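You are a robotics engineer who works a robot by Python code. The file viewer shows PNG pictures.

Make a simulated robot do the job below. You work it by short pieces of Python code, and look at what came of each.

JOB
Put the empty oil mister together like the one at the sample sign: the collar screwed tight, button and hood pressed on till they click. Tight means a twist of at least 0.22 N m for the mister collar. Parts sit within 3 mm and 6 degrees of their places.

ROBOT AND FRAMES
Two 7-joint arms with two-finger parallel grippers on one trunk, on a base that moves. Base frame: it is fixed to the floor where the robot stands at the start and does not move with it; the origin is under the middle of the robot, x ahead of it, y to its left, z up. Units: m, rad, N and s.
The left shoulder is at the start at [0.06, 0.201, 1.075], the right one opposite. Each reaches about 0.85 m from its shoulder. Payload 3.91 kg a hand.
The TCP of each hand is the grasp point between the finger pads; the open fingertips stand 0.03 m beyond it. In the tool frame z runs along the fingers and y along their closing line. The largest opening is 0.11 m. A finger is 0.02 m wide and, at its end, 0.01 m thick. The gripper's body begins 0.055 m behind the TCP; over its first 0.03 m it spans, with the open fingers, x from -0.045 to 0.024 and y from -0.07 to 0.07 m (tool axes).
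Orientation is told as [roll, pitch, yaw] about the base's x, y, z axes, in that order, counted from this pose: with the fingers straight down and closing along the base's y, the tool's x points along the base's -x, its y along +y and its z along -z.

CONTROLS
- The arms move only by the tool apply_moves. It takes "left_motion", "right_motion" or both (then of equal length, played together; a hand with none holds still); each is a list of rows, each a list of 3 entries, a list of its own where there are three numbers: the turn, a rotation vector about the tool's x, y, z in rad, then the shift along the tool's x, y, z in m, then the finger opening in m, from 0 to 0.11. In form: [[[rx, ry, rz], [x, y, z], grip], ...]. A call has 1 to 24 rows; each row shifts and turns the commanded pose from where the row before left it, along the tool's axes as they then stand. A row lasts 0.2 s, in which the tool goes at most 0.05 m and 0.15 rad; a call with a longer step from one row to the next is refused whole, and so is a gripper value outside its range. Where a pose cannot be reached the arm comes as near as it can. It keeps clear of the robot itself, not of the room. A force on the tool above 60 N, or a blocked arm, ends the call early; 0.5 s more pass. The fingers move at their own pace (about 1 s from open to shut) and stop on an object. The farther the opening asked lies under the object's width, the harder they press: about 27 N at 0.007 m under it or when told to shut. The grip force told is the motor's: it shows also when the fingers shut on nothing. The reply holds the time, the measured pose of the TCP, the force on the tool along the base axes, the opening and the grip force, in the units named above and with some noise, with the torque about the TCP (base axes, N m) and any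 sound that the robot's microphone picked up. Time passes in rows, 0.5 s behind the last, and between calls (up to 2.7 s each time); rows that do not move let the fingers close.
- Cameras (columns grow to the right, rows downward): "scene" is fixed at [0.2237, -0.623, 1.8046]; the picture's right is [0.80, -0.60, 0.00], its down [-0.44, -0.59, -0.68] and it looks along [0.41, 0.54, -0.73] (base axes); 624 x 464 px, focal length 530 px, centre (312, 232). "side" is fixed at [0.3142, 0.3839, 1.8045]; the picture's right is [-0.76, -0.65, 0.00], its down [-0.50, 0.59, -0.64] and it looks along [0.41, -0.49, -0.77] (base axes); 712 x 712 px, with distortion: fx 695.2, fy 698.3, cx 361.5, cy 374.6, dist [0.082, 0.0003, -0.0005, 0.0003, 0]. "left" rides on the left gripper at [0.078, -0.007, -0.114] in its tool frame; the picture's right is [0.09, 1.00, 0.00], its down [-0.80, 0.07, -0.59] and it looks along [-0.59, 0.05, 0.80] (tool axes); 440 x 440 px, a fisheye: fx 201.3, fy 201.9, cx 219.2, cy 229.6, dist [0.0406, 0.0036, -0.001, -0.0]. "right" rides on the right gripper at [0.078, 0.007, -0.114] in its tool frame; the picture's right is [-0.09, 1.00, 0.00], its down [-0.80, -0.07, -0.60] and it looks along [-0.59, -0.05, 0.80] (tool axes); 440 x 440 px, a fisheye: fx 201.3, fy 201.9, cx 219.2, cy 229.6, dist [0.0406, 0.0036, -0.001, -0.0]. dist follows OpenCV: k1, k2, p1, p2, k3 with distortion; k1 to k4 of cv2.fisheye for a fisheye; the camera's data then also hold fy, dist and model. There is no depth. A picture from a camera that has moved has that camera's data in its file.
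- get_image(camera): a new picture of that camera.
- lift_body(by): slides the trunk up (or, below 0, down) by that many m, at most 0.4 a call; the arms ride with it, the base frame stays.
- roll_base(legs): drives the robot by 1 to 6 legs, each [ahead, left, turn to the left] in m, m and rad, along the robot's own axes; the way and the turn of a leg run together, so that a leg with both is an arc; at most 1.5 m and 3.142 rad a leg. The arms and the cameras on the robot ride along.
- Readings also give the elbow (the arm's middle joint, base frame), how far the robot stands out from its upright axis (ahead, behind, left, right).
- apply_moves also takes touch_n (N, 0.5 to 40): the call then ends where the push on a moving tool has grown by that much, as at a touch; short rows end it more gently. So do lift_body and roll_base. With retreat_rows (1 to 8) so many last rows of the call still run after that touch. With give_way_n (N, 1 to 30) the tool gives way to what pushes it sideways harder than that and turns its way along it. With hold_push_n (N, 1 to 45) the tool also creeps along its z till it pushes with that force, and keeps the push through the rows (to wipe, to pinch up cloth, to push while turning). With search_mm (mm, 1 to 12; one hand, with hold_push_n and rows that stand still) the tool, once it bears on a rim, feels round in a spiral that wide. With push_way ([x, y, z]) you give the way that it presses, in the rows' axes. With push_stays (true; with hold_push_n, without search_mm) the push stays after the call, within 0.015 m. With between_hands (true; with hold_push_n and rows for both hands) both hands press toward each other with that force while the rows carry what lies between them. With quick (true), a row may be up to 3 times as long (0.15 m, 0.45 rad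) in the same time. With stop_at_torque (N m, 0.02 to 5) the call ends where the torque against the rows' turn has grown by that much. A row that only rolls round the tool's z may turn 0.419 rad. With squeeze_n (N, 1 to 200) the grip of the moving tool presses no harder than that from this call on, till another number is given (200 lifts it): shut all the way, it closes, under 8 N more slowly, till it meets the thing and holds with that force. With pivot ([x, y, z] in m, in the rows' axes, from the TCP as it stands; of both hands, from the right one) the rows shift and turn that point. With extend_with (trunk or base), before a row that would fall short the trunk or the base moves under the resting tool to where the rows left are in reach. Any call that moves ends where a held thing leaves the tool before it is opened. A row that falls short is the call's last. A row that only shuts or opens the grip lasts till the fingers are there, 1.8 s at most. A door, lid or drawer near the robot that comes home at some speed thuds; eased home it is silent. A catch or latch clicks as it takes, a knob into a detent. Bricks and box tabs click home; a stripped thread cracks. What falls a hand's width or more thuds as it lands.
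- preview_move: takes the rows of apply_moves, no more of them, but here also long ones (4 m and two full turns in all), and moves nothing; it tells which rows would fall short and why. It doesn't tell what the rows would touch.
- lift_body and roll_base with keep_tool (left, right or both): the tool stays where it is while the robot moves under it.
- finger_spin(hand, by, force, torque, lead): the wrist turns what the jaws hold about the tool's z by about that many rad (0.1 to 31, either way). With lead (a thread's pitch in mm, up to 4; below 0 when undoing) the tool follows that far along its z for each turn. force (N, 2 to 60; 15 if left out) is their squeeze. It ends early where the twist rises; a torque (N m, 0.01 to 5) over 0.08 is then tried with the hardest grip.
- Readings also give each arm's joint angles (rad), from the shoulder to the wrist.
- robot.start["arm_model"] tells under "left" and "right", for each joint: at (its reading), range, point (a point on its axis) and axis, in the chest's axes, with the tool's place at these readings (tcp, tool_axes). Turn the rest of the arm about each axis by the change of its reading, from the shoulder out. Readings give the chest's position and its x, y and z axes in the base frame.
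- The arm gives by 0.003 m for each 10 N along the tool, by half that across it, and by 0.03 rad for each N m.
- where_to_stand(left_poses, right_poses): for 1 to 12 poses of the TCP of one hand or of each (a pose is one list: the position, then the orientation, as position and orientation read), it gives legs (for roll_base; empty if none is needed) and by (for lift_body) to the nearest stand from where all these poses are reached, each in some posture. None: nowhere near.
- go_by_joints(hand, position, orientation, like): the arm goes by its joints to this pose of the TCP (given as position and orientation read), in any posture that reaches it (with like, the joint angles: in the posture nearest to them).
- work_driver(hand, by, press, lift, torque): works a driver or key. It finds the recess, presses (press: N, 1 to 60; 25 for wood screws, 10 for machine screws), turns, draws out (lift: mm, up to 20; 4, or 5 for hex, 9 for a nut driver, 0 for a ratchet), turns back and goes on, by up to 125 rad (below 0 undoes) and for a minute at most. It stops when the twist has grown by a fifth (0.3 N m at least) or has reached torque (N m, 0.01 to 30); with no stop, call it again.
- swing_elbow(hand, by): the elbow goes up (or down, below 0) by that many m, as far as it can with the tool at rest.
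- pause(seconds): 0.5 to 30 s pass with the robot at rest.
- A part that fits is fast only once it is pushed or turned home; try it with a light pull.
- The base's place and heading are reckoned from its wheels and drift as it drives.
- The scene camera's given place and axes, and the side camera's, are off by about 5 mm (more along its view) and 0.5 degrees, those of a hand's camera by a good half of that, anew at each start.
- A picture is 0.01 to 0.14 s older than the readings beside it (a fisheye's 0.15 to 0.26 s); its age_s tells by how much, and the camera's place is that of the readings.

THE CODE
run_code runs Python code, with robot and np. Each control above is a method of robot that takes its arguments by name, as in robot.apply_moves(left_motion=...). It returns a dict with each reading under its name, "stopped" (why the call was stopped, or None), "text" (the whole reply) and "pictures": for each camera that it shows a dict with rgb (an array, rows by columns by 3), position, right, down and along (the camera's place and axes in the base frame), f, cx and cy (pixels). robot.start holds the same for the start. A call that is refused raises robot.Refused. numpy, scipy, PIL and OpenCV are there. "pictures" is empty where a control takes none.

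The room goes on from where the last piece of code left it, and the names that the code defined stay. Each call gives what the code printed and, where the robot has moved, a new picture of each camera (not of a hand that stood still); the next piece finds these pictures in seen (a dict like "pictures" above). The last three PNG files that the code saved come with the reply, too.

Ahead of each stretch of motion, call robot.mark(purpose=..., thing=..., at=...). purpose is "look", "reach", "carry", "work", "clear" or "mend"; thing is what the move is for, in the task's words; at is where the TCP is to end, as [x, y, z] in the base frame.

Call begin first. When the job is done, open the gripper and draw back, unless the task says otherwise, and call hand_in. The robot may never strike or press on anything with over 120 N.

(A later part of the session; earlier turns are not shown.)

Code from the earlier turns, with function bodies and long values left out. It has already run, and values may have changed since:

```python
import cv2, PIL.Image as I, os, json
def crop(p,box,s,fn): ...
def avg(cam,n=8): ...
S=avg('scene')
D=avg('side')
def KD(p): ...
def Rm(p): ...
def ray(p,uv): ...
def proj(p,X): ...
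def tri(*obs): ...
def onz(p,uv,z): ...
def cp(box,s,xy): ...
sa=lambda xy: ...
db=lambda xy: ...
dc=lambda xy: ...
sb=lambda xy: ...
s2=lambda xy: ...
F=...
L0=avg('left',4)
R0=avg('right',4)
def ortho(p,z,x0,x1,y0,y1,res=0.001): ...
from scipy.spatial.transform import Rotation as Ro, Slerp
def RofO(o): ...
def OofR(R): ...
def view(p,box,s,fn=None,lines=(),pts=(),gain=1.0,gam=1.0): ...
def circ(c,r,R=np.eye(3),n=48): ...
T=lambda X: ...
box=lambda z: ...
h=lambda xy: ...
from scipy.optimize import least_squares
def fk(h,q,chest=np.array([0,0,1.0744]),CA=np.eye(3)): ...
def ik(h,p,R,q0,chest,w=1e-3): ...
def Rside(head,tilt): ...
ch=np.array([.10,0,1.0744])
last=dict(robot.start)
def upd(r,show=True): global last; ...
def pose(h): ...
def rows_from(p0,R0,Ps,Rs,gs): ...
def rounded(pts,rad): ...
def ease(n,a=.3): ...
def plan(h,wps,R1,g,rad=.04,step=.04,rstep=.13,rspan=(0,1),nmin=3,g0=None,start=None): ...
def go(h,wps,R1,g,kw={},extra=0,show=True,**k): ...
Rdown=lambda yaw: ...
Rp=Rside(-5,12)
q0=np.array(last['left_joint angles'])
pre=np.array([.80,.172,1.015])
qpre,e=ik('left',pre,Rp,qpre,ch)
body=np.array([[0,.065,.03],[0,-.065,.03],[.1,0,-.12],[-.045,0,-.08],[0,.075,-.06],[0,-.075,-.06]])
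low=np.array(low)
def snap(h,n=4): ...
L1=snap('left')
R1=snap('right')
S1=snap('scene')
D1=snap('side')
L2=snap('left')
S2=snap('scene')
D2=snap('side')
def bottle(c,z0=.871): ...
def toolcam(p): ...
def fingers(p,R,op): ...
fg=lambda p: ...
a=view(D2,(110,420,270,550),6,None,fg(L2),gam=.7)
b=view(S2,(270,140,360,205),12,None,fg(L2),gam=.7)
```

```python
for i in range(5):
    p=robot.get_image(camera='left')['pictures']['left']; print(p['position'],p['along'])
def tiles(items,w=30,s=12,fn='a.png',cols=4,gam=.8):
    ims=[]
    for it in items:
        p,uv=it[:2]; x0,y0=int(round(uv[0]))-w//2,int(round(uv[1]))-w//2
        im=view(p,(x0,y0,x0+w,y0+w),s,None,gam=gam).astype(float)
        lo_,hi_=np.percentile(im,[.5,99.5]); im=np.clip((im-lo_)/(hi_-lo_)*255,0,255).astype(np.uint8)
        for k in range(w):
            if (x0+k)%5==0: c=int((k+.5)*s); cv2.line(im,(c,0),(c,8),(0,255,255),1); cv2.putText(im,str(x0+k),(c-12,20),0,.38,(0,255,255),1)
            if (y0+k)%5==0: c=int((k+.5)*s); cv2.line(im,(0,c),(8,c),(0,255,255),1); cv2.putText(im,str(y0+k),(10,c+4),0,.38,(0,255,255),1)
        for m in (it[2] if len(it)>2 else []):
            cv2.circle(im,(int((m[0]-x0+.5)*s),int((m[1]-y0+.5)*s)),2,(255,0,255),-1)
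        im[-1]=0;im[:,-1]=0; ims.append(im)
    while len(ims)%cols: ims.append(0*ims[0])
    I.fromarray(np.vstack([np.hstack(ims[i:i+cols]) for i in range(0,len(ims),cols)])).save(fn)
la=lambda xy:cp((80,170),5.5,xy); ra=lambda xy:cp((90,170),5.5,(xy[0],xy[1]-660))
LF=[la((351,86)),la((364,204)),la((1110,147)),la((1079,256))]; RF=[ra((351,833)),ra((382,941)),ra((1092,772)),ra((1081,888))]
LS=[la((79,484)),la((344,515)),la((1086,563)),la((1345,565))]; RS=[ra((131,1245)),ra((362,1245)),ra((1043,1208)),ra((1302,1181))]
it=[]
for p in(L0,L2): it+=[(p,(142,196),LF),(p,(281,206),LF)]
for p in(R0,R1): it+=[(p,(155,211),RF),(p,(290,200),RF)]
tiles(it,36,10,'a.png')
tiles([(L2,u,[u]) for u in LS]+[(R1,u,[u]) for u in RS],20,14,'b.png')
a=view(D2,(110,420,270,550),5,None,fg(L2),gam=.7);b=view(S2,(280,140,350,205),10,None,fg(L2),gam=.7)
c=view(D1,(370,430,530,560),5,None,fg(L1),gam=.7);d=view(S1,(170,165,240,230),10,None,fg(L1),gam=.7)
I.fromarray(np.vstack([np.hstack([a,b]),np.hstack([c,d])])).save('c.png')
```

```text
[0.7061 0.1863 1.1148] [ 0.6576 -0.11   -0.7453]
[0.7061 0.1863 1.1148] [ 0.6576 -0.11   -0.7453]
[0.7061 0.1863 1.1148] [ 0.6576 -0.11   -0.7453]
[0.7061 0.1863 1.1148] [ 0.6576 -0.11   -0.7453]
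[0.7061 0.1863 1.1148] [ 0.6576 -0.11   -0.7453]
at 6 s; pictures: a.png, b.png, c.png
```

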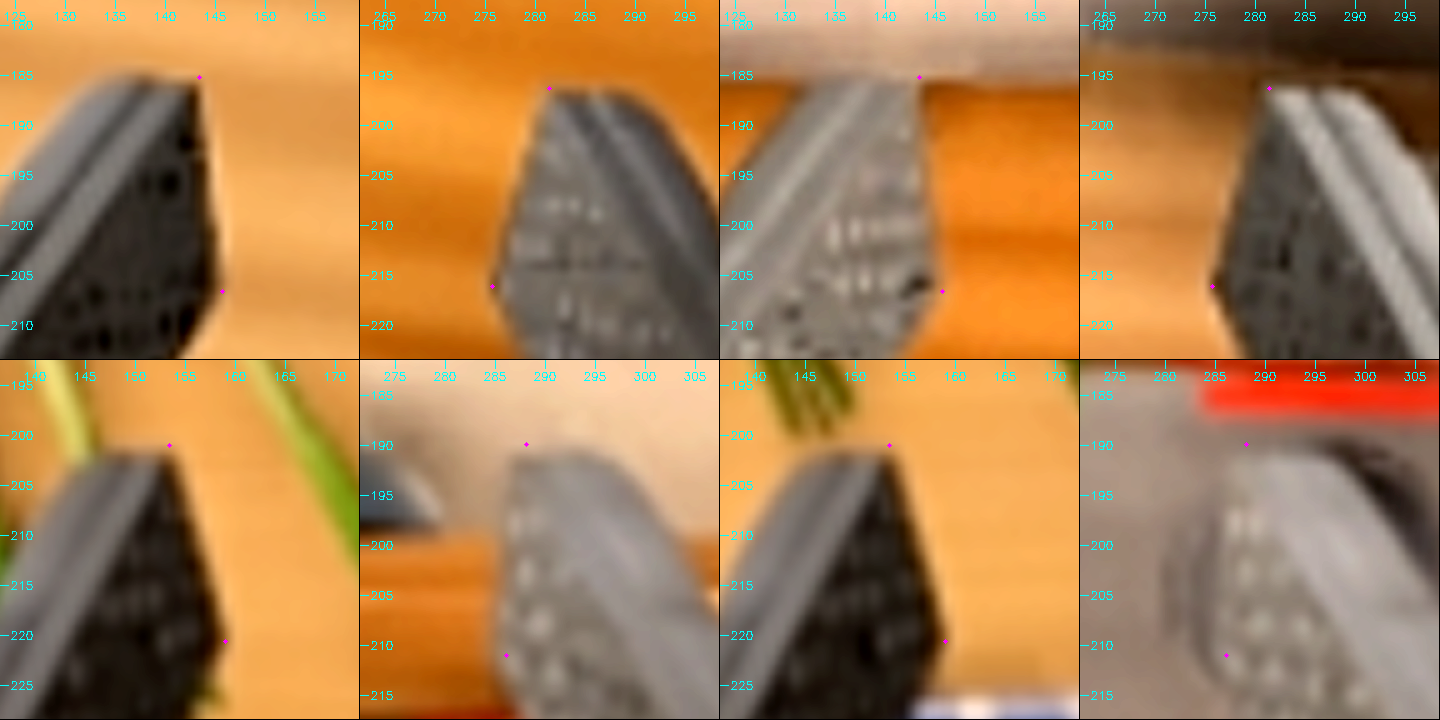

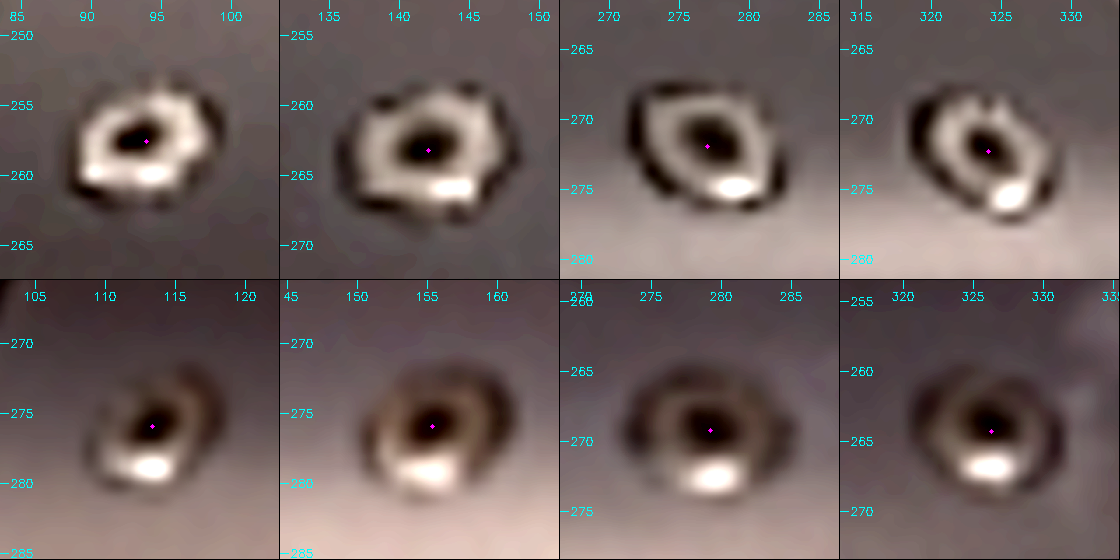

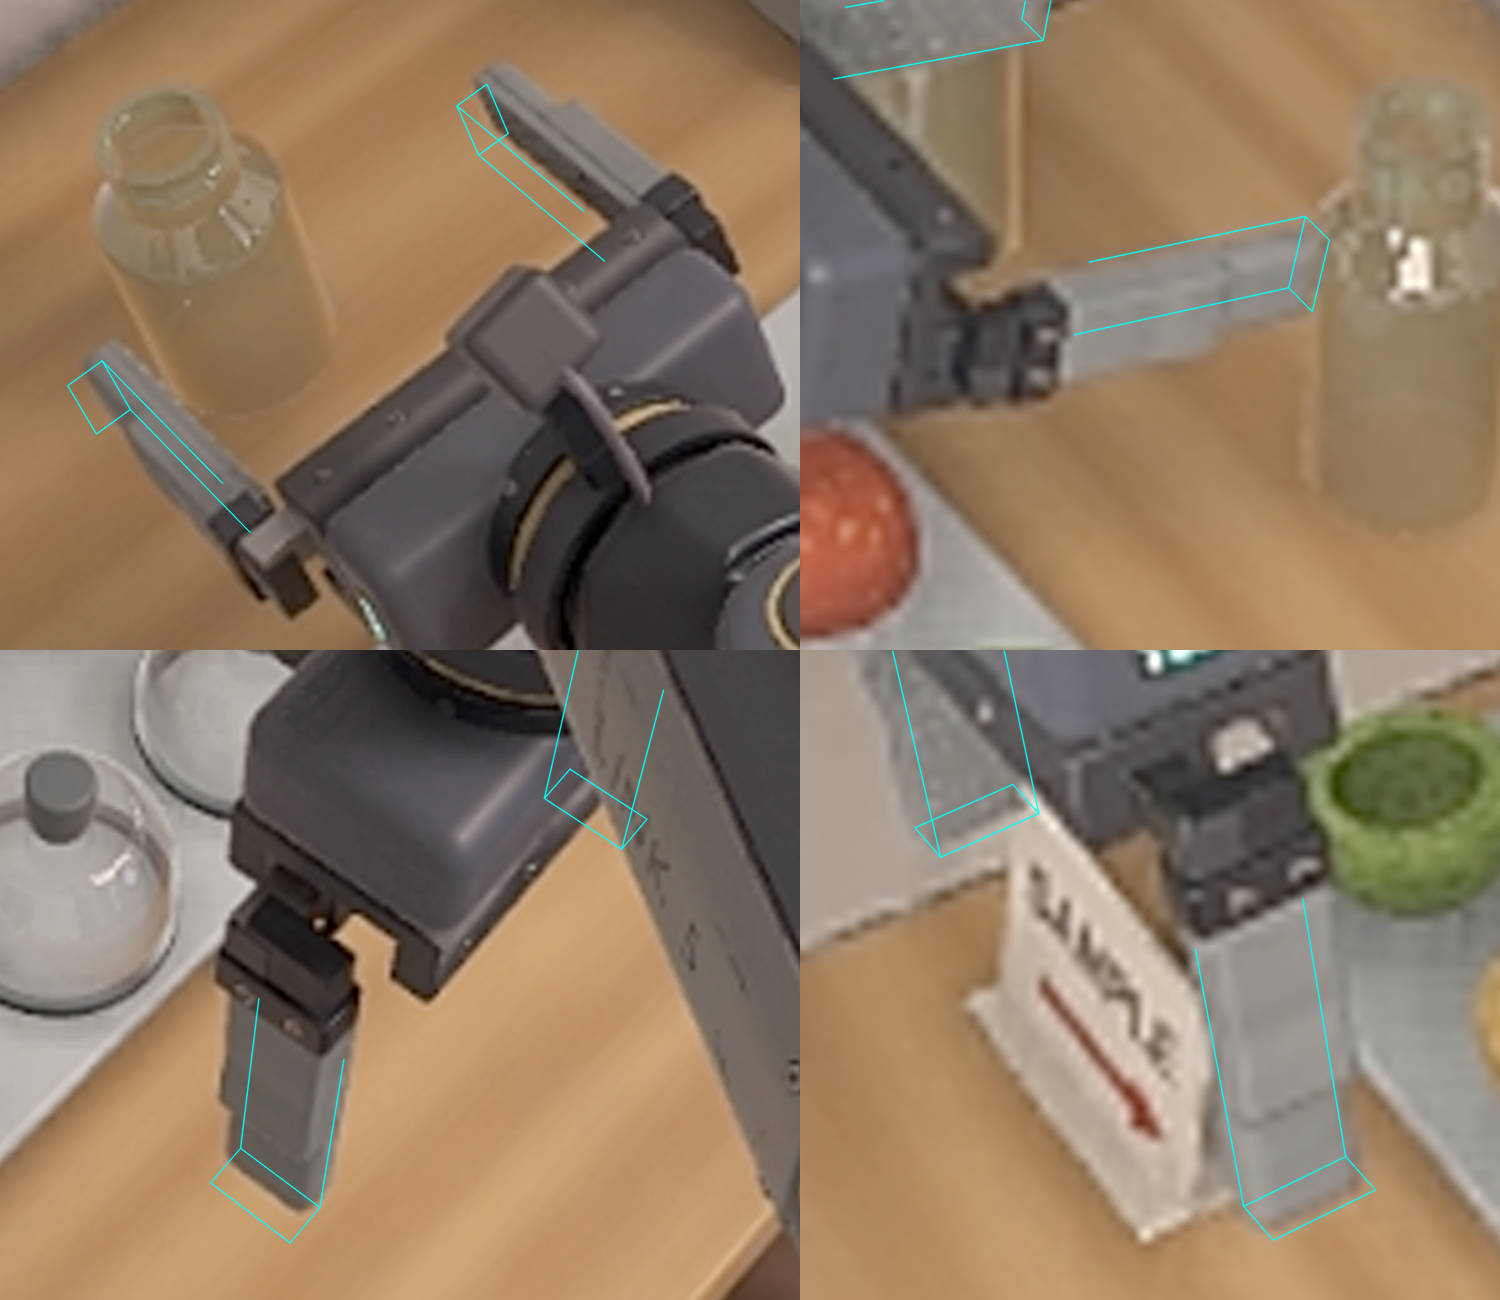

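```python
def nominal(h):
    s=1 if h=='left' else -1; a=np.radians(5)*s; t=np.arcsin(.5946)
    right=np.array([np.sin(a),np.cos(a),0]); along=np.array([-np.sin(t)*np.cos(a),np.sin(t)*np.sin(a),np.cos(t)])
    return np.array([.078,-.0068*s,-.114]),np.array([right,np.cross(along,right),along]).T
def tcp_from(p,h):
    c,Rc=nominal(h); R=Rm(p)@Rc.T; return p['position']-R@c,R
for n,p,h in [('L0',L0,'left'),('L1',L1,'left'),('L2',L2,'left'),('R0',R0,'right'),('R1',R1,'right')]:
    a,R=tcp_from(p,h); print(n,a,OofR(R),p.get('tcp'))
print(OofR(Rp), Ro.from_matrix(Rp.T@tcp_from(L2,'left')[1]).as_rotvec())
LF=[(143.2,185.7),(145.6,206.3),(281.5,196.3),(275.8,216.2)]; RF=[(153.4,201.3),(159.2,220.8),(286.9,190.9),(284.6,211.8)]
LS=[(93.3,257.5),(142.0,263.0),(277.1,271.7),(324.0,272.1)]; RS=[(113.4,275.7),(155.3,275.7),(279.2,268.9),(326.2,264.0)]
def mkcam(p,pos,R):
    q=dict(p); q['position']=pos; q['right'],q['down'],q['along']=R.T; return q
def mount(h,x):
    c,Rc=nominal(h); return c+x[:3],Rc@Ro.from_rotvec(x[3:6]).as_matrix()
def fres(x):
    res=[]; w,zt,dy,sx,sz,y1,y2=x[12:19]
    Fp=np.array([[w,-.055-dy,zt],[-w,-.055-dy,zt],[w,.055+dy,zt],[-w,.055+dy,zt]]); Sp=np.array([[sx,-y1,sz],[sx,-y2,sz],[sx,y2,sz],[sx,y1,sz]])
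    for h,p,xx,A,B in(('left',L0,x[:6],LF,LS),('right',R0,x[6:12],RF,RS)):
        q=mkcam(p,*mount(h,xx)); res+=[((proj(q,Fp)-A)/.35).ravel(),((proj(q,Sp)-B)/.2).ravel(),xx[:3]/.003,xx[3:]/.005]
    res.append([(w-.01)/.001,(zt-.03)/.001,dy/.0005,(sx-.024)/.002])
    return np.concatenate(res)
s=least_squares(fres,np.r_[np.zeros(12),.01,.03,0,.024,-.06,.045,.025],x_scale=.001); XC=s.x
print(s.cost,XC[:6],XC[6:12],XC[12:]); print(np.sqrt(np.diag(np.linalg.inv(s.jac.T@s.jac))))
def cal(p,h,X=None):
    X=XC if X is None else X
    a,R=tcp_from(p,h); c,Rc=mount(h,X[:6] if h=='left' else X[6:12]); q=mkcam(p,a+R@c,R@Rc); q['tcp'],q['Rt']=a,R; q['raw']=p; return q
c2=cal(L2,'left'); m=la((710,52))
print(onz(c2,m,.979),onz(c2,m,.974),tri((c2,m),(S,F['bottle_mouth'][0]),(D,F['bottle_mouth'][1])))
b=onz(c2,m,.977)
view(c2,(120,150,310,270),7,'a.png',bottle(b,.869)+fg(c2))
```

```text
L0 [0.3757 0.0363 1.1847] [ 0.0013  0.0001 -0.0004] None
L1 [0.4779 0.0349 1.1836] [ 0.0033  0.0028 -0.0009] [0.4773 0.0363 1.1858]
L2 [0.8006 0.1712 1.015 ] [0.0121 1.363  3.0683] [0.8017 0.1725 1.0143]
R0 [ 0.2702 -0.5269  1.1396] [ 0.0016 -0.      0.    ] None
R1 [ 0.3709 -0.5266  1.137 ] [ 0.0023  0.0035 -0.0001] [ 0.3698 -0.5264  1.1385]
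[0.     1.3614 3.0543] [ 0.0015  0.0017 -0.0029]
8.497149136748662 [-0.002   0.005   0.0029 -0.001   0.0054  0.0001] [ 0.004  -0.0005 -0.0006  0.0011  0.0001 -0.0022] [ 0.0097  0.0297  0.0001  0.0236 -0.0634  0.0446  0.0245]
[0.0008 0.0002 0.0013 0.0035 0.0017 0.001  0.0008 0.0004 0.0013 0.0037
 0.0022 0.0011 0.0001 0.0009 0.0004 0.0016 0.0017 0.0013 0.0007]
[0.9031 0.1672 0.979 ] [0.9105 0.1667 0.974 ] (array([0.9074, 0.1646, 0.9771]), [np.float64(0.0025343103098095774), np.float64(0.0014998977452114713), np.float64(0.0033077639572580923)])
at 6 s; pictures: a.png
```

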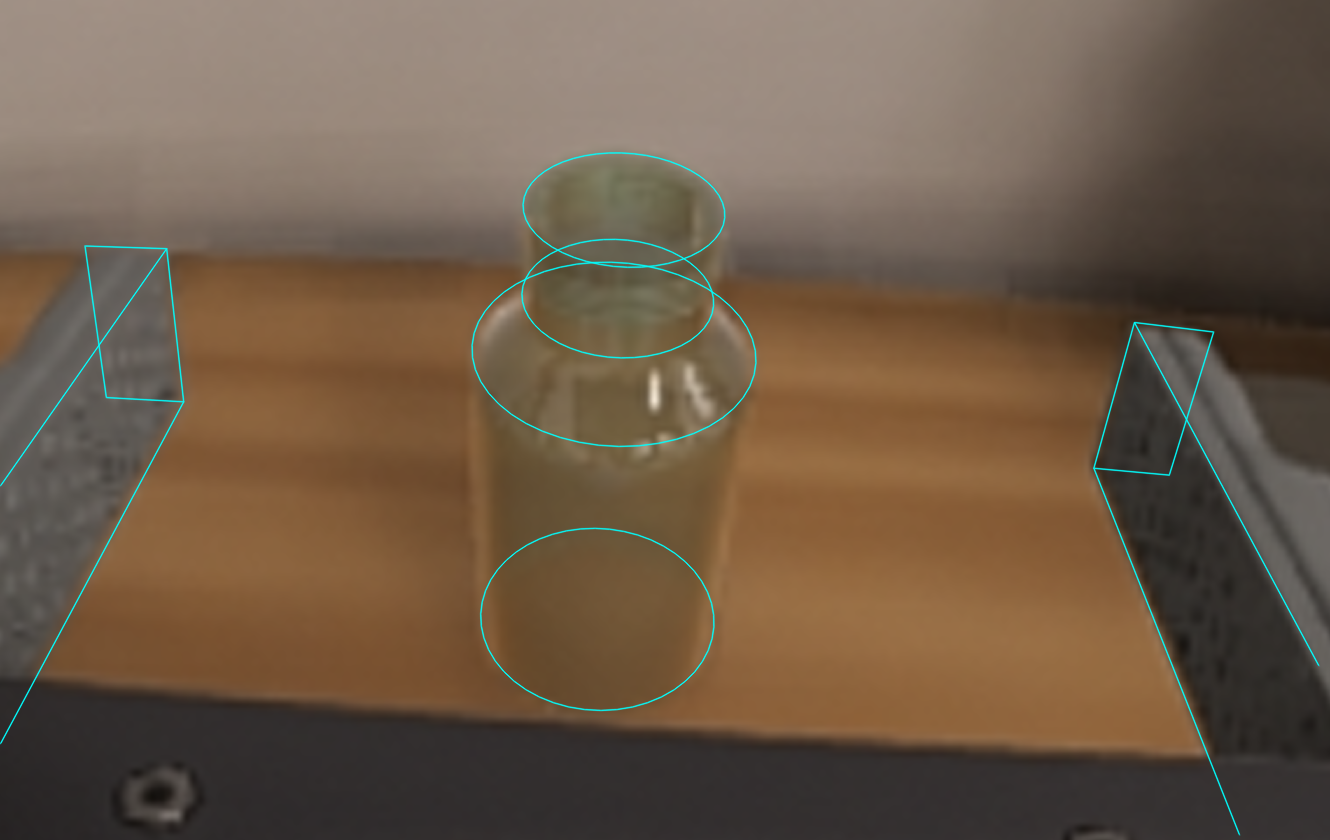

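```python
def est(h):
    p=robot.get_image(camera=h)['pictures'][h]; a,R=tcp_from(p,h); b,B=pose(h)
    return (a+b)/2, R@Ro.from_rotvec(Ro.from_matrix(R.T@B).as_rotvec()/2).as_matrix()
Rg=Rside(-2,12); bc=np.array([.906,.167,.927]); pg=bc-.012*Rg[:,2]
robot.mark(purpose='reach',thing='empty oil mister bottle',at=pg.tolist())
r=go('left',[pg],Rg,.08,step=.03,start=est('left'))
L3=cal(snap('left'),'left'); print(L3['tcp'],pg,Ro.from_matrix(Rg.T@L3['Rt']).as_rotvec())
view(L3,(110,40,330,280),4,'a.png',bottle(bc,.869)+fg(L3))
```

```text
t: 7.3
left_position: [0.8932, 0.1667, 0.9297]
left_orientation: [0.007, 1.357, 3.107]
left_force: [-0.5, -0.6, 1.1]
left_moment: [-0.01, -0.01, 0.03]
left_opening: 0.0798
left_grasp_force: 0.0
left_joint angles: [0.443, 1.389, 0.855, 1.183, 0.042, -0.62, 1.897]
left_elbow: [0.4633, 0.3561, 1.0833]
right_position: [0.3697, -0.5263, 1.1397]
right_orientation: [0.002, 0.003, 0.0]
right_force: [0.6, 0.1, -0.1]
right_moment: [-0.01, -0.02, 0.0]
right_opening: 0.1099
right_grasp_force: 0.0
right_joint angles: [0.848, -0.045, 0.047, 1.527, -0.241, 1.408, -0.792]
right_elbow: [0.1505, -0.3052, 1.3968]
left joints allow a turn about the tool's z of: [6.283, -2.443]
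trunk travel left (down, up): [-0.519, 0.071]
robot x, y, heading: [0.1017, 0.0033, -0.001]
stands out: [0.825, 0.287, 0.435, 0.596]
chest position: [0.104, 0.0001, 1.0747]
chest axes: [[1.0, -0.0006, -0.0018], [0.0006, 1.0, 0.0005], [0.0018, -0.0005, 1.0]]
[0.8933 0.1665 0.9285] [0.8943 0.1674 0.9295] [-0.0065 -0.0043 -0.0011]
at 7 s; pictures: scene, left, side, a.png
```

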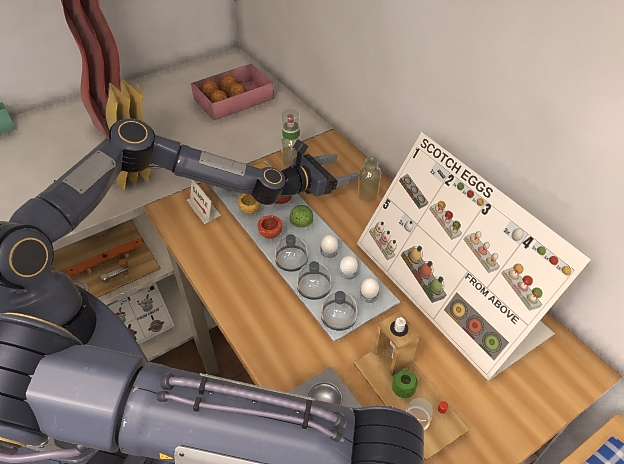

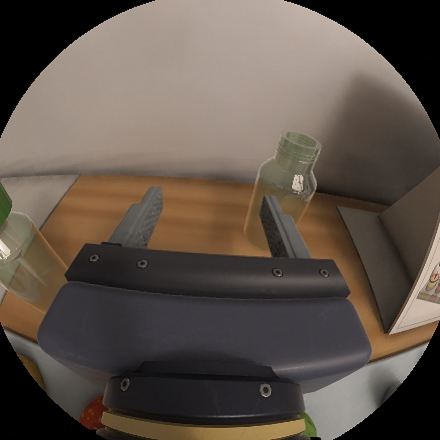

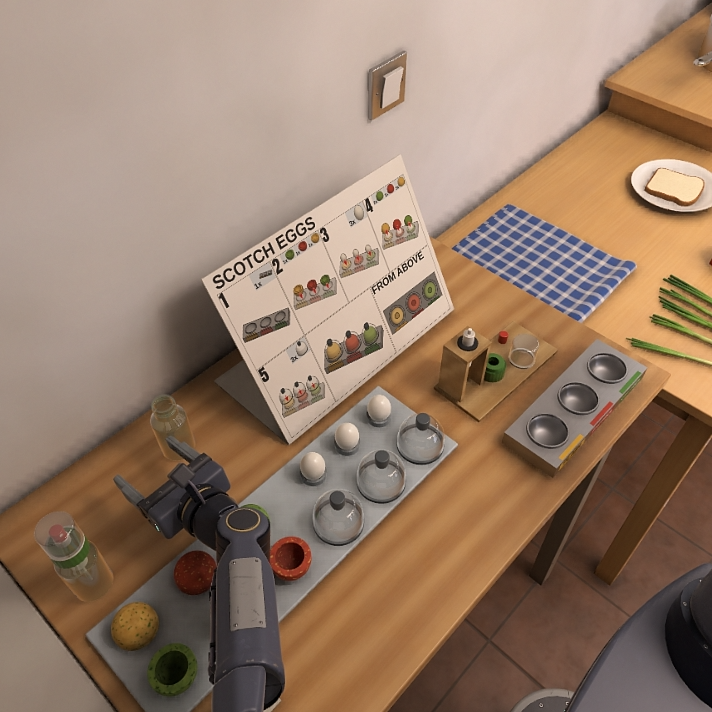

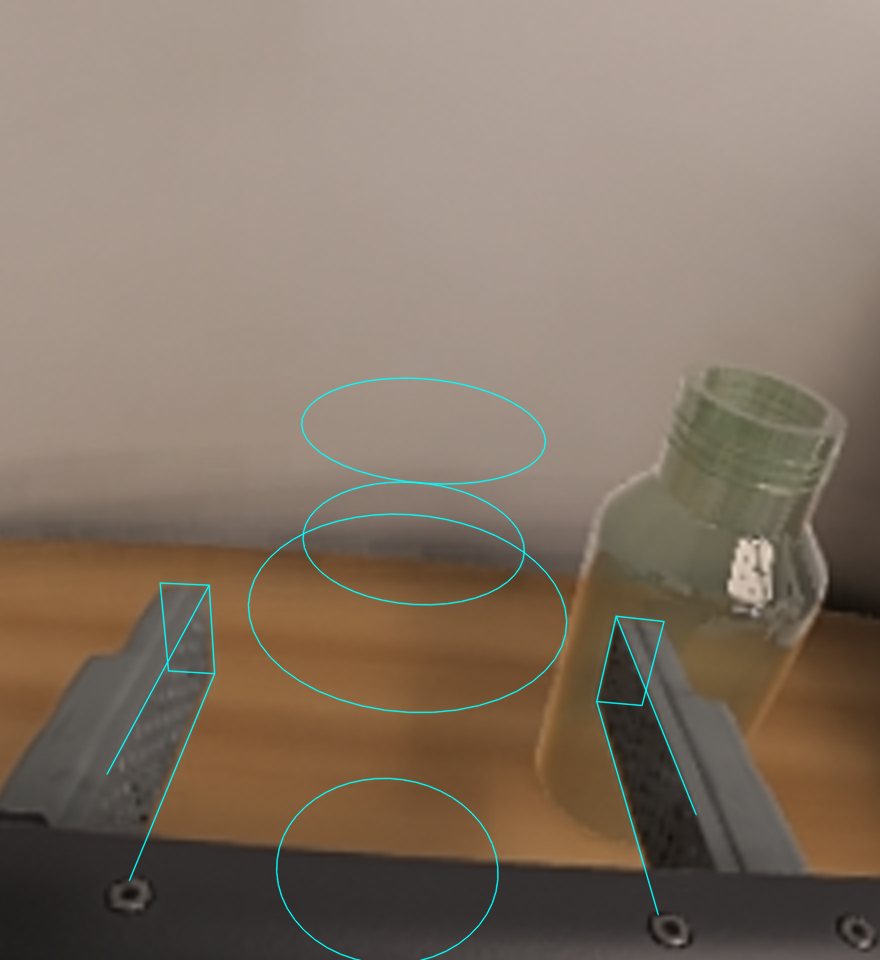

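```python
S3=snap('scene');D3=snap('side')
print(np.array([np.r_[a,b,c] for a,b,c in plan('left',[pg],Rg,.08,step=.03,start=(c2['tcp'],c2['Rt']))]))
m3=cp((110,40),4,(765,400))
for z in(.974,.977,.980): print(onz(L3,m3,z))
b=onz(L3,m3,.977)
def bottle(c,z0=.869): return [circ([c[0],c[1],z0+z],r) for z,r in[(0,.026),(.075,.026),(.087,.0162),(.108,.0165)]]
view(L3,(220,110,360,270),6,'a.png',bottle(b))
a=view(D3,(110,370,290,550),4.5,None,bottle(b-[0,.004,0],.871)); c=view(S3,(300,120,420,240),6.75,None,bottle(b-[0,.004,0],.871))
I.fromarray(np.hstack([a,c])).save('b.png')
I.fromarray(np.hstack([np.clip(np.abs(D3['rgb'].astype(int)-D['rgb'])*3,0,255).astype(np.uint8)[248:],np.clip(np.abs(S3['rgb'].astype(int)-S['rgb'])*3,0,255).astype(np.uint8)])).save('c.png')
```

```text
[[ 0.0044 -0.0001 -0.0007 -0.0057 -0.0004  0.0097  0.08  ]
 [ 0.01   -0.0003 -0.0016 -0.013  -0.0008  0.0221  0.08  ]
 [ 0.0104 -0.0003 -0.0017 -0.0135 -0.0006  0.0229  0.08  ]
 [ 0.0104 -0.0003 -0.0017 -0.0134 -0.0004  0.0229  0.08  ]
 [ 0.01   -0.0003 -0.0016 -0.013  -0.0002  0.0221  0.08  ]
 [ 0.0044 -0.0001 -0.0007 -0.0057  0.      0.0097  0.08  ]]
[0.9414 0.101  0.974 ]
[0.9333 0.1051 0.977 ]
[0.9253 0.1092 0.98  ]
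at 7 s; pictures: a.png, b.png, c.png
```

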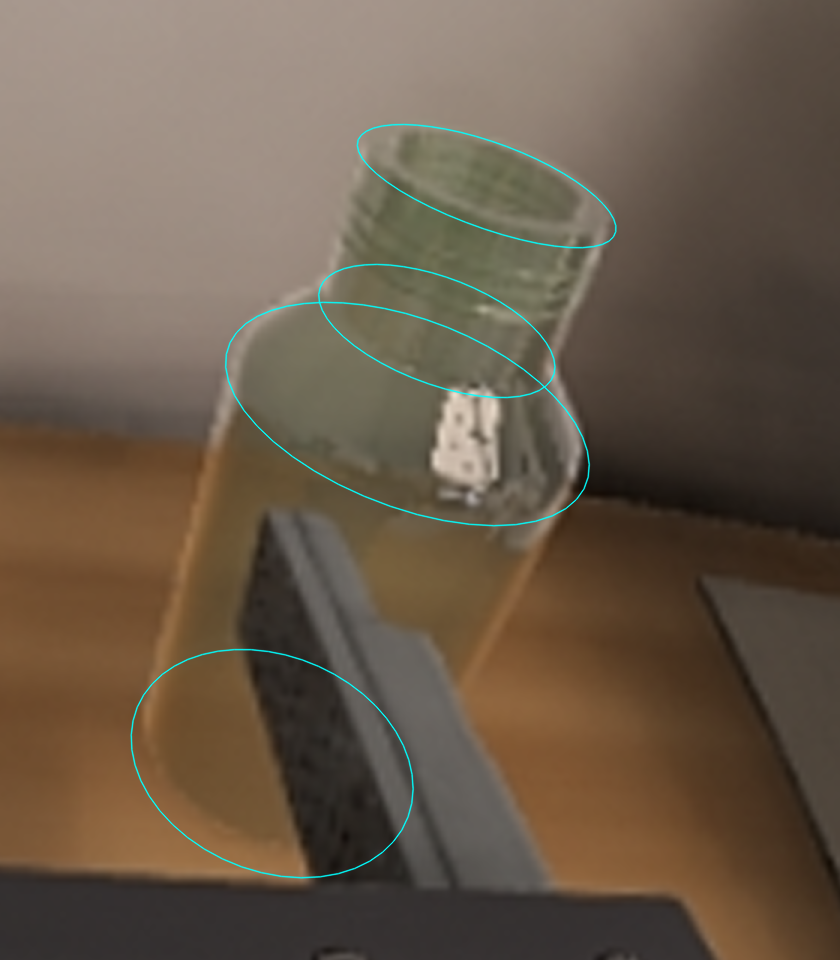

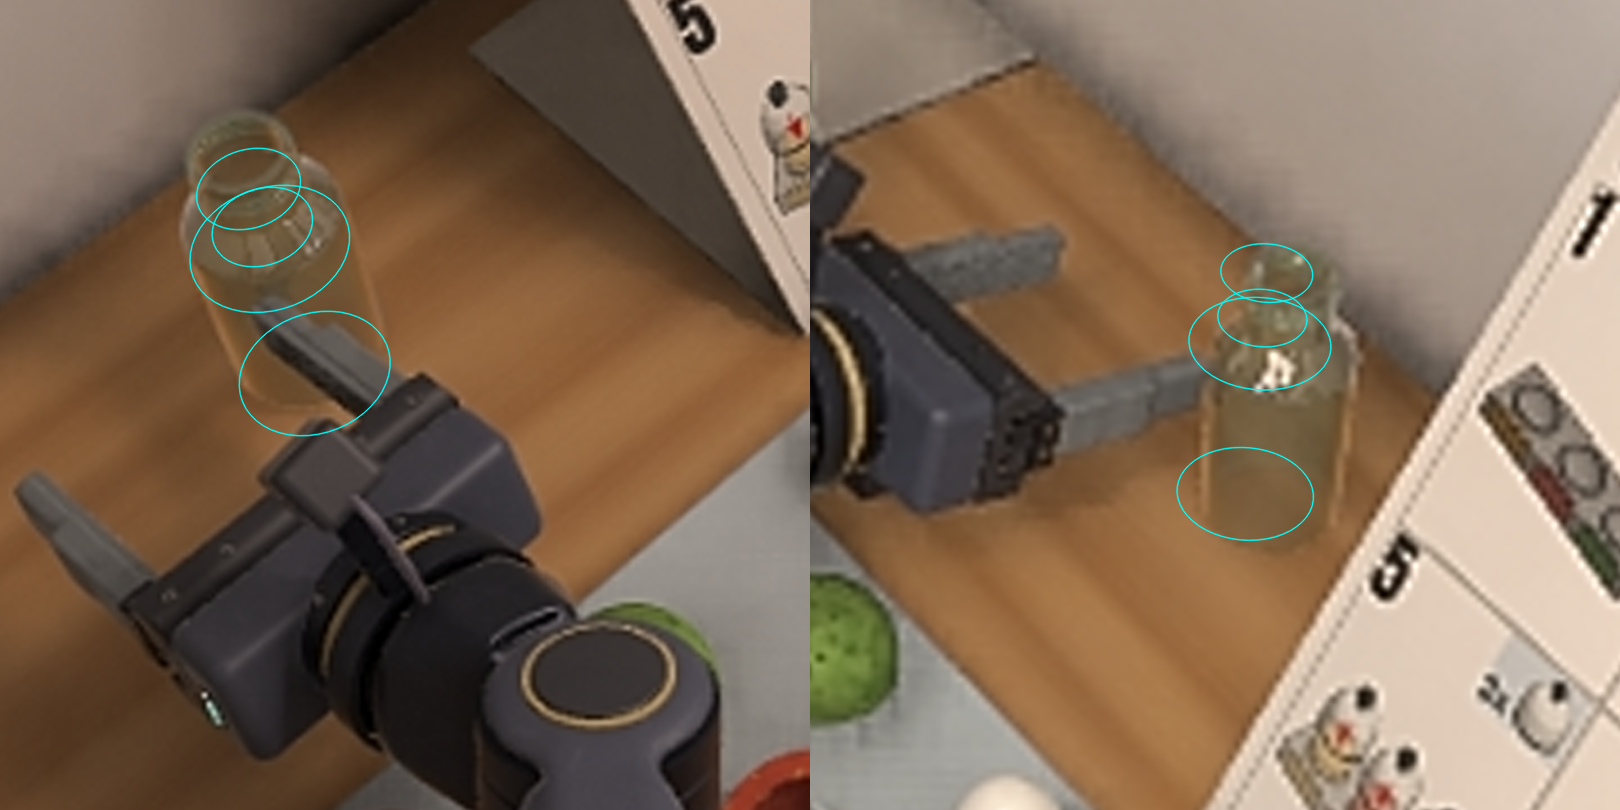

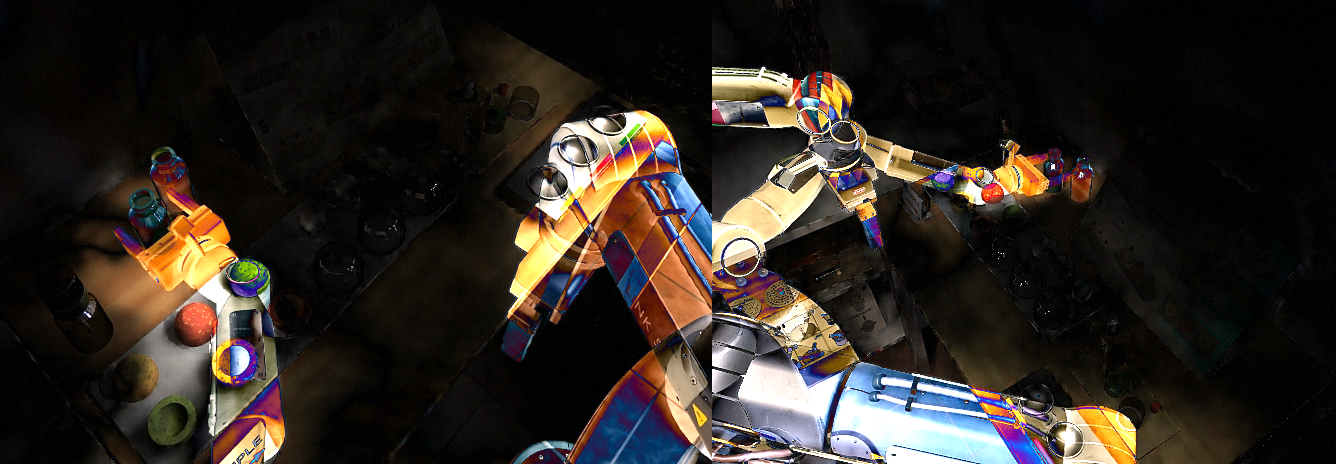

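```python
md=cp((110,370),4.5,(241,152)); ms=cp((300,120),6.75,(1292-810,279))
X,e=tri((D3,md),(S3,ms)); print(X,e)
print(onz(D3,md,.979)-onz(D,F['bottle_mouth'][1],.979), onz(S3,ms,.979)-onz(S,F['bottle_mouth'][0],.979))
def bottle(c,z0=.867): return [circ([c[0],c[1],z0+z],r) for z,r in[(0,.026),(.074,.026),(.086,.016),(.108,.0162)]]
b=onz(L3,m3,.975); print(b,onz(c2,m,.975))
view(L3,(220,110,360,270),6,'a.png',bottle(b))
Rg=Rside(-14,12); bc=np.array([.942,.101,.925]); pg=bc-.012*Rg[:,2]
ch=np.array(last['chest position'])
q,e=ik('left',pg,Rg,np.array(last['left_joint angles']),ch); print(q,e,fk('left',q,ch)[2][[3,5]])
st=est('left')
def run_rows(st,rows):
    p,R=st; out=[]
    for a,t,g in rows:
        p=p+R@t; R=R@Ro.from_rotvec(a).as_matrix(); out.append((p,R))
    return out
wp=[[.862,.163,.942],[.868,.120,.942],pg]
rows=plan('left',wp,Rg,.085,rad=.02,step=.02,start=st,rspan=(0,.7))
for p,R in run_rows(st,rows):
    f=p+np.array([[0,y,z] for y in(-.0425,.0425,.0525) for z in(.03,.015,0)])@R.T
    print(p,round(np.min(np.linalg.norm(f[:,:2]-bc[:2],axis=1))-.026,4),p+R@[-.045,0,-.11],p+R@[-.04,0,-.205])
print(robot.preview_move(left_motion=rows)['text'])
```

```text
[0.9424 0.0941 0.9792] [np.float64(0.003269930662633742), np.float64(0.003269930662633462)]
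[ 0.0379 -0.0692  0.    ] [ 0.0344 -0.0691 -0.    ]
[0.9387 0.1024 0.975 ] [0.909  0.1668 0.975 ]
[ 0.3188  1.4985  0.8869  0.9041 -0.0506 -0.3161  1.8924] 4.251350605343624e-06 [[0.483  0.3102 1.0617]
 [0.736  0.1523 0.9702]]
[0.8884 0.166  0.9311] 0.0033 [0.7715 0.1722 0.9105] [0.6798 0.1771 0.9355]
[0.8754 0.1641 0.9365] 0.0166 [0.7588 0.1739 0.9158] [0.6673 0.1817 0.9407]
[0.8646 0.1515 0.9416] 0.0278 [0.7485 0.166  0.9207] [0.6574 0.1775 0.9456]
[0.8668 0.1332 0.9419] 0.0293 [0.7514 0.1525 0.9209] [0.6608 0.1677 0.9457]
[0.8777 0.1189 0.9397] 0.0273 [0.7633 0.1429 0.9186] [0.6733 0.1618 0.9434]
[0.8948 0.1131 0.9358] 0.0204 [0.7813 0.1414 0.9146] [0.6922 0.1636 0.9393]
[0.9122 0.1086 0.9318] 0.0164 [0.7987 0.1369 0.9106] [0.7095 0.1591 0.9353]
[0.9256 0.1051 0.9287] 0.0165 [0.8121 0.1334 0.9075] [0.723  0.1557 0.9322]
[0.9306 0.1038 0.9275] 0.0166 [0.8171 0.1321 0.9063] [0.728  0.1544 0.931 ]
every row is in reach
at 7 s; pictures: scene, side, a.png
```

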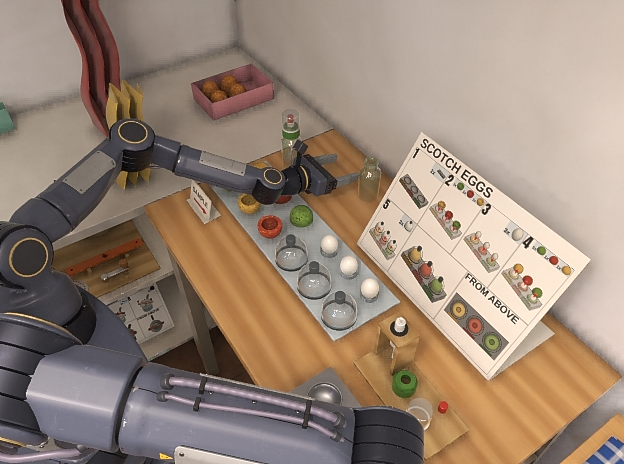

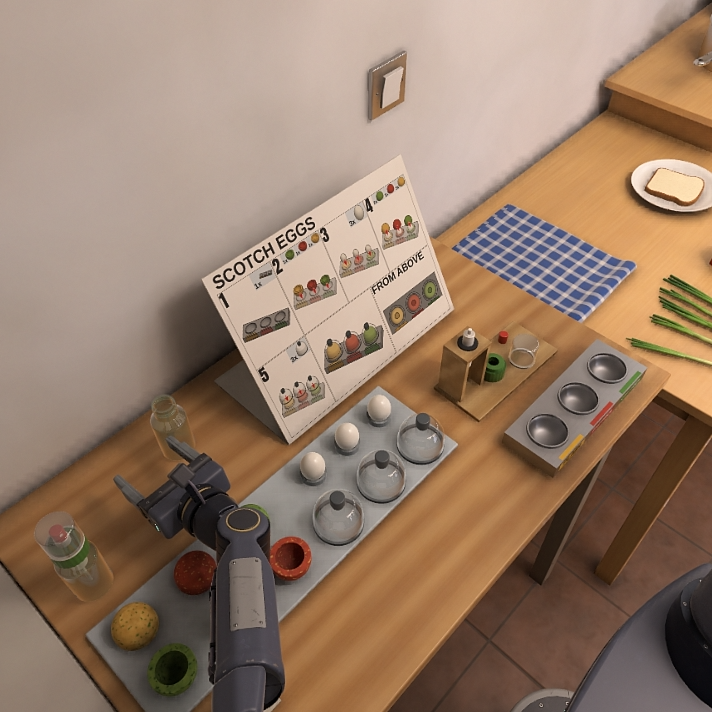

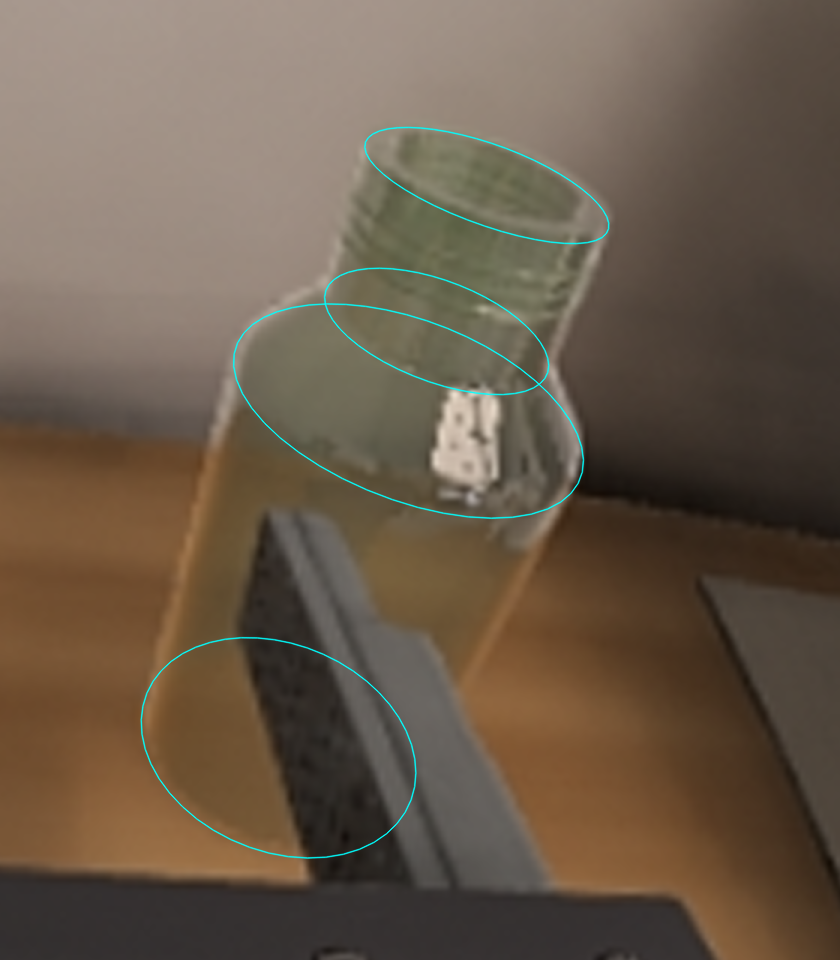

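```python
bc=np.array([.942,.100,.924]); pg=bc-.012*Rg[:,2]
wp=[[.864,.165,.950],[.870,.120,.950],pg]
robot.mark(purpose='mend',thing='empty oil mister bottle',at=pg.tolist())
r=go('left',wp,Rg,.08,rad=.02,step=.02,start=st,rspan=(0.1,.7))
L4=cal(snap('left'),'left'); print(L4['tcp'],pg,Ro.from_matrix(Rg.T@L4['Rt']).as_rotvec())
view(L4,(110,90,330,280),5,'a.png',bottle(bc)+fg(L4))
```

```text
t: 9.4
left_position: [0.9316, 0.1042, 0.9263]
left_orientation: [-0.017, 1.359, 2.887]
left_force: [0.3, -1.6, 0.3]
left_moment: [-0.01, 0.02, 0.01]
left_opening: 0.0798
left_grasp_force: 0.2
left_joint angles: [0.321, 1.496, 0.892, 0.908, -0.042, -0.325, 1.88]
left_elbow: [0.4809, 0.3101, 1.0648]
right_position: [0.3696, -0.5265, 1.1395]
right_orientation: [0.002, 0.003, -0.001]
right_force: [-0.3, 0.7, -0.4]
right_moment: [-0.01, 0.03, -0.03]
right_opening: 0.1099
right_grasp_force: 0.1
right_joint angles: [0.848, -0.045, 0.045, 1.529, -0.241, 1.407, -0.792]
right_elbow: [0.1505, -0.3052, 1.3968]
left joints allow a turn about the tool's z of: [6.283, -2.793]
trunk travel left (down, up): [-0.519, 0.071]
robot x, y, heading: [0.1016, 0.0033, -0.001]
stands out: [0.872, 0.287, 0.387, 0.596]
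chest position: [0.1041, -0.0001, 1.0748]
chest axes: [[1.0, -0.0005, -0.002], [0.0005, 1.0, 0.0006], [0.002, -0.0006, 1.0]]
[0.9316 0.1036 0.9284] [0.9306 0.1028 0.9265] [ 0.0073 -0.0006  0.0002]
at 9 s; pictures: scene, left, side, a.png
```

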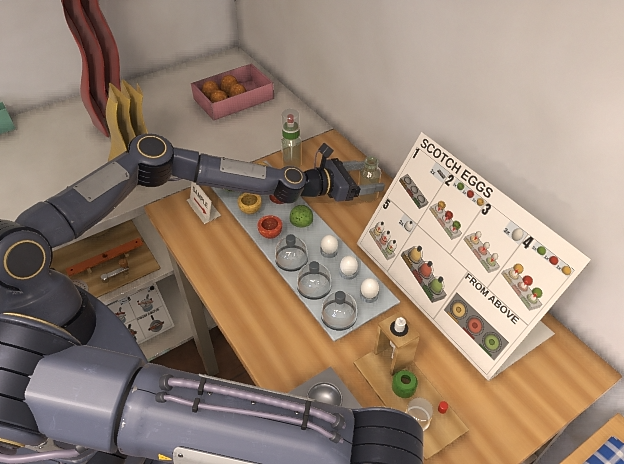

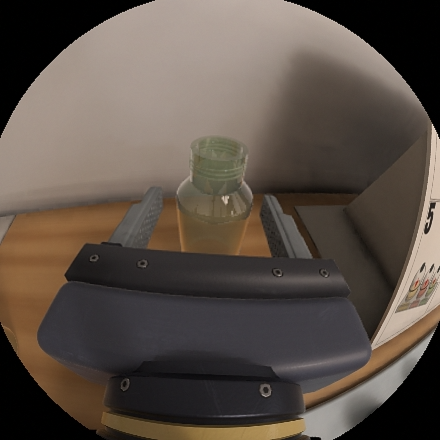

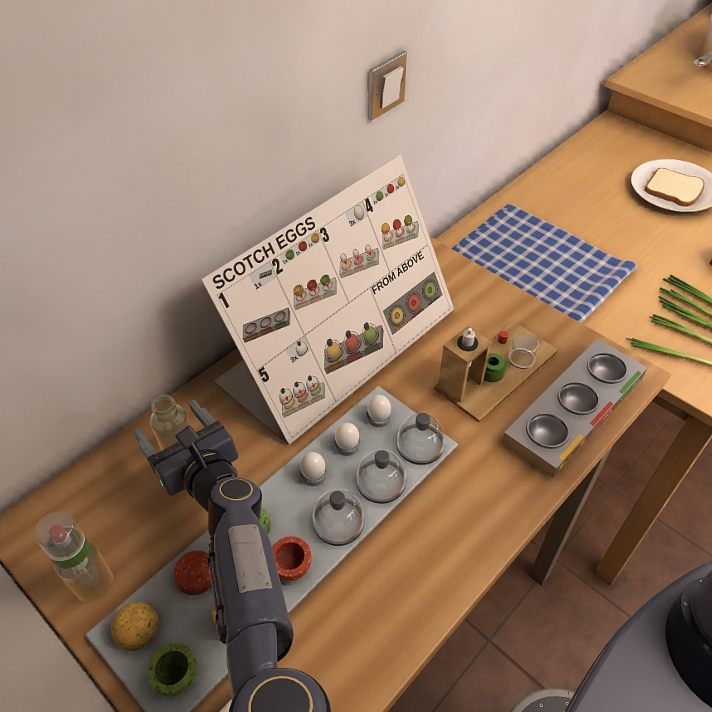

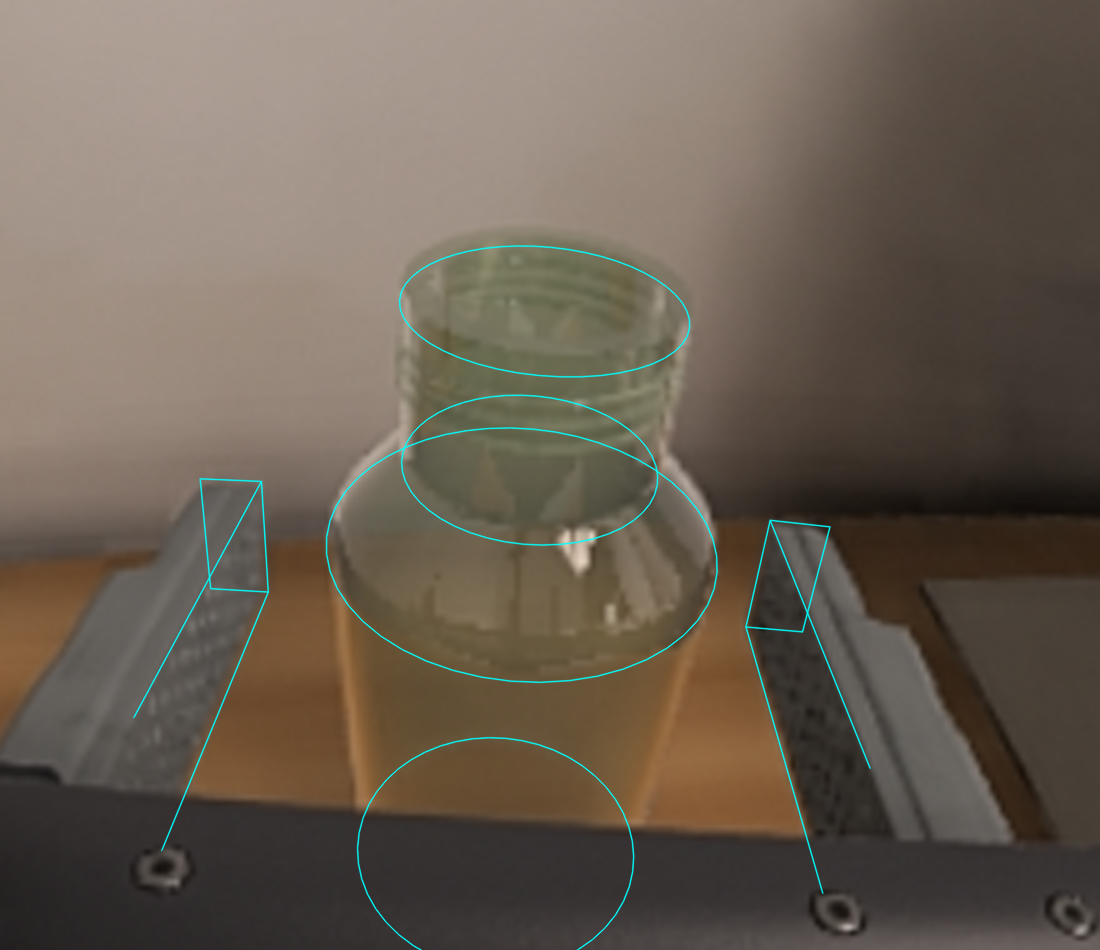

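```python
Z=lambda g:[[0,0,0],[0,0,0],g]
def brief(r,hs=('left','right')):
    print('t',r['t'],'stopped',r['stopped'])
    for h in hs: print(h,r[h+'_position'],r[h+'_orientation'],'F',r[h+'_force'],'M',r[h+'_moment'],'open',r[h+'_opening'],r[h+'_grasp_force'],'q',r[h+'_joint angles'],r[h+'_elbow'])
    for l in r['text'].split('\n'):
        if not l.startswith(('left_','right_','t:','trunk','robot x','stands','chest')): print('  >',l)
robot.mark(purpose='reach',thing='empty oil mister bottle',at=pg.tolist())
r=upd(robot.apply_moves(left_motion=[Z(.04)]),False); brief(r,['left'])
L5=cal(snap('left'),'left'); print(L5['tcp'],Ro.from_matrix(Rg.T@L5['Rt']).as_rotvec())
view(L5,(110,90,330,280),4,'a.png',bottle(bc,.869)+fg(L5))
Rh=Rside(-65,12); B=np.array([.52,-.08]); ph=np.r_[B,.924]-.012*Rh[:,2]
stL=(pg+[.001,.001,.0005],Rg)
rl=plan('left',[[.92,.105,1.035],[ph[0]+.005,ph[1],1.035],ph+[0,0,.006]],Rh,.04,rad=.06,step=.042,start=stL,rspan=(.15,.9))
pr=np.array([.655,-.296,1.10])
rr=plan('right',[pr],Rdown(0),.05,nmin=len(rl),start=est('right'))
print(len(rl),len(rr))
for p,R in run_rows(stL,rl): print(p+.012*R[:,2]-[0,0,.056])
print(robot.preview_move(left_motion=rl,right_motion=rr)['text'])
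```

```text
t 10.4 stopped None
left [0.9318, 0.1038, 0.9263] [-0.019, 1.359, 2.885] F [1.1, -0.4, -0.1] M [-0.01, 0.01, 0.01] open 0.0532 26.8 q [0.319, 1.496, 0.89, 0.908, -0.038, -0.323, 1.878] [0.482, 0.3103, 1.0618]
  > left joints allow a turn about the tool's z of: [6.283, -2.793]
[0.9317 0.1031 0.9284] [ 0.0068 -0.0015  0.0011]
19 19
[0.9424 0.1011 0.8741]
[0.9407 0.1012 0.8903]
[0.9379 0.1015 0.9161]
[0.9292 0.0996 0.948 ]
[0.9021 0.0886 0.9722]
[0.8649 0.0719 0.9765]
[0.8272 0.0547 0.9765]
[0.7894 0.0376 0.9765]
[0.7516 0.0206 0.9765]
[0.7137 0.0036 0.9765]
[ 0.6757 -0.0134  0.9765]
[ 0.6377 -0.0303  0.9765]
[ 0.5997 -0.0471  0.9765]
[ 0.5618 -0.0638  0.9742]
[ 0.5322 -0.0763  0.9534]
[ 0.5225 -0.0799  0.9218]
[ 0.5211 -0.08    0.8959]
[ 0.5203 -0.08    0.8796]
[ 0.52  -0.08   0.874]
every row is in reach
at 10 s; pictures: scene, left, side, a.png
```

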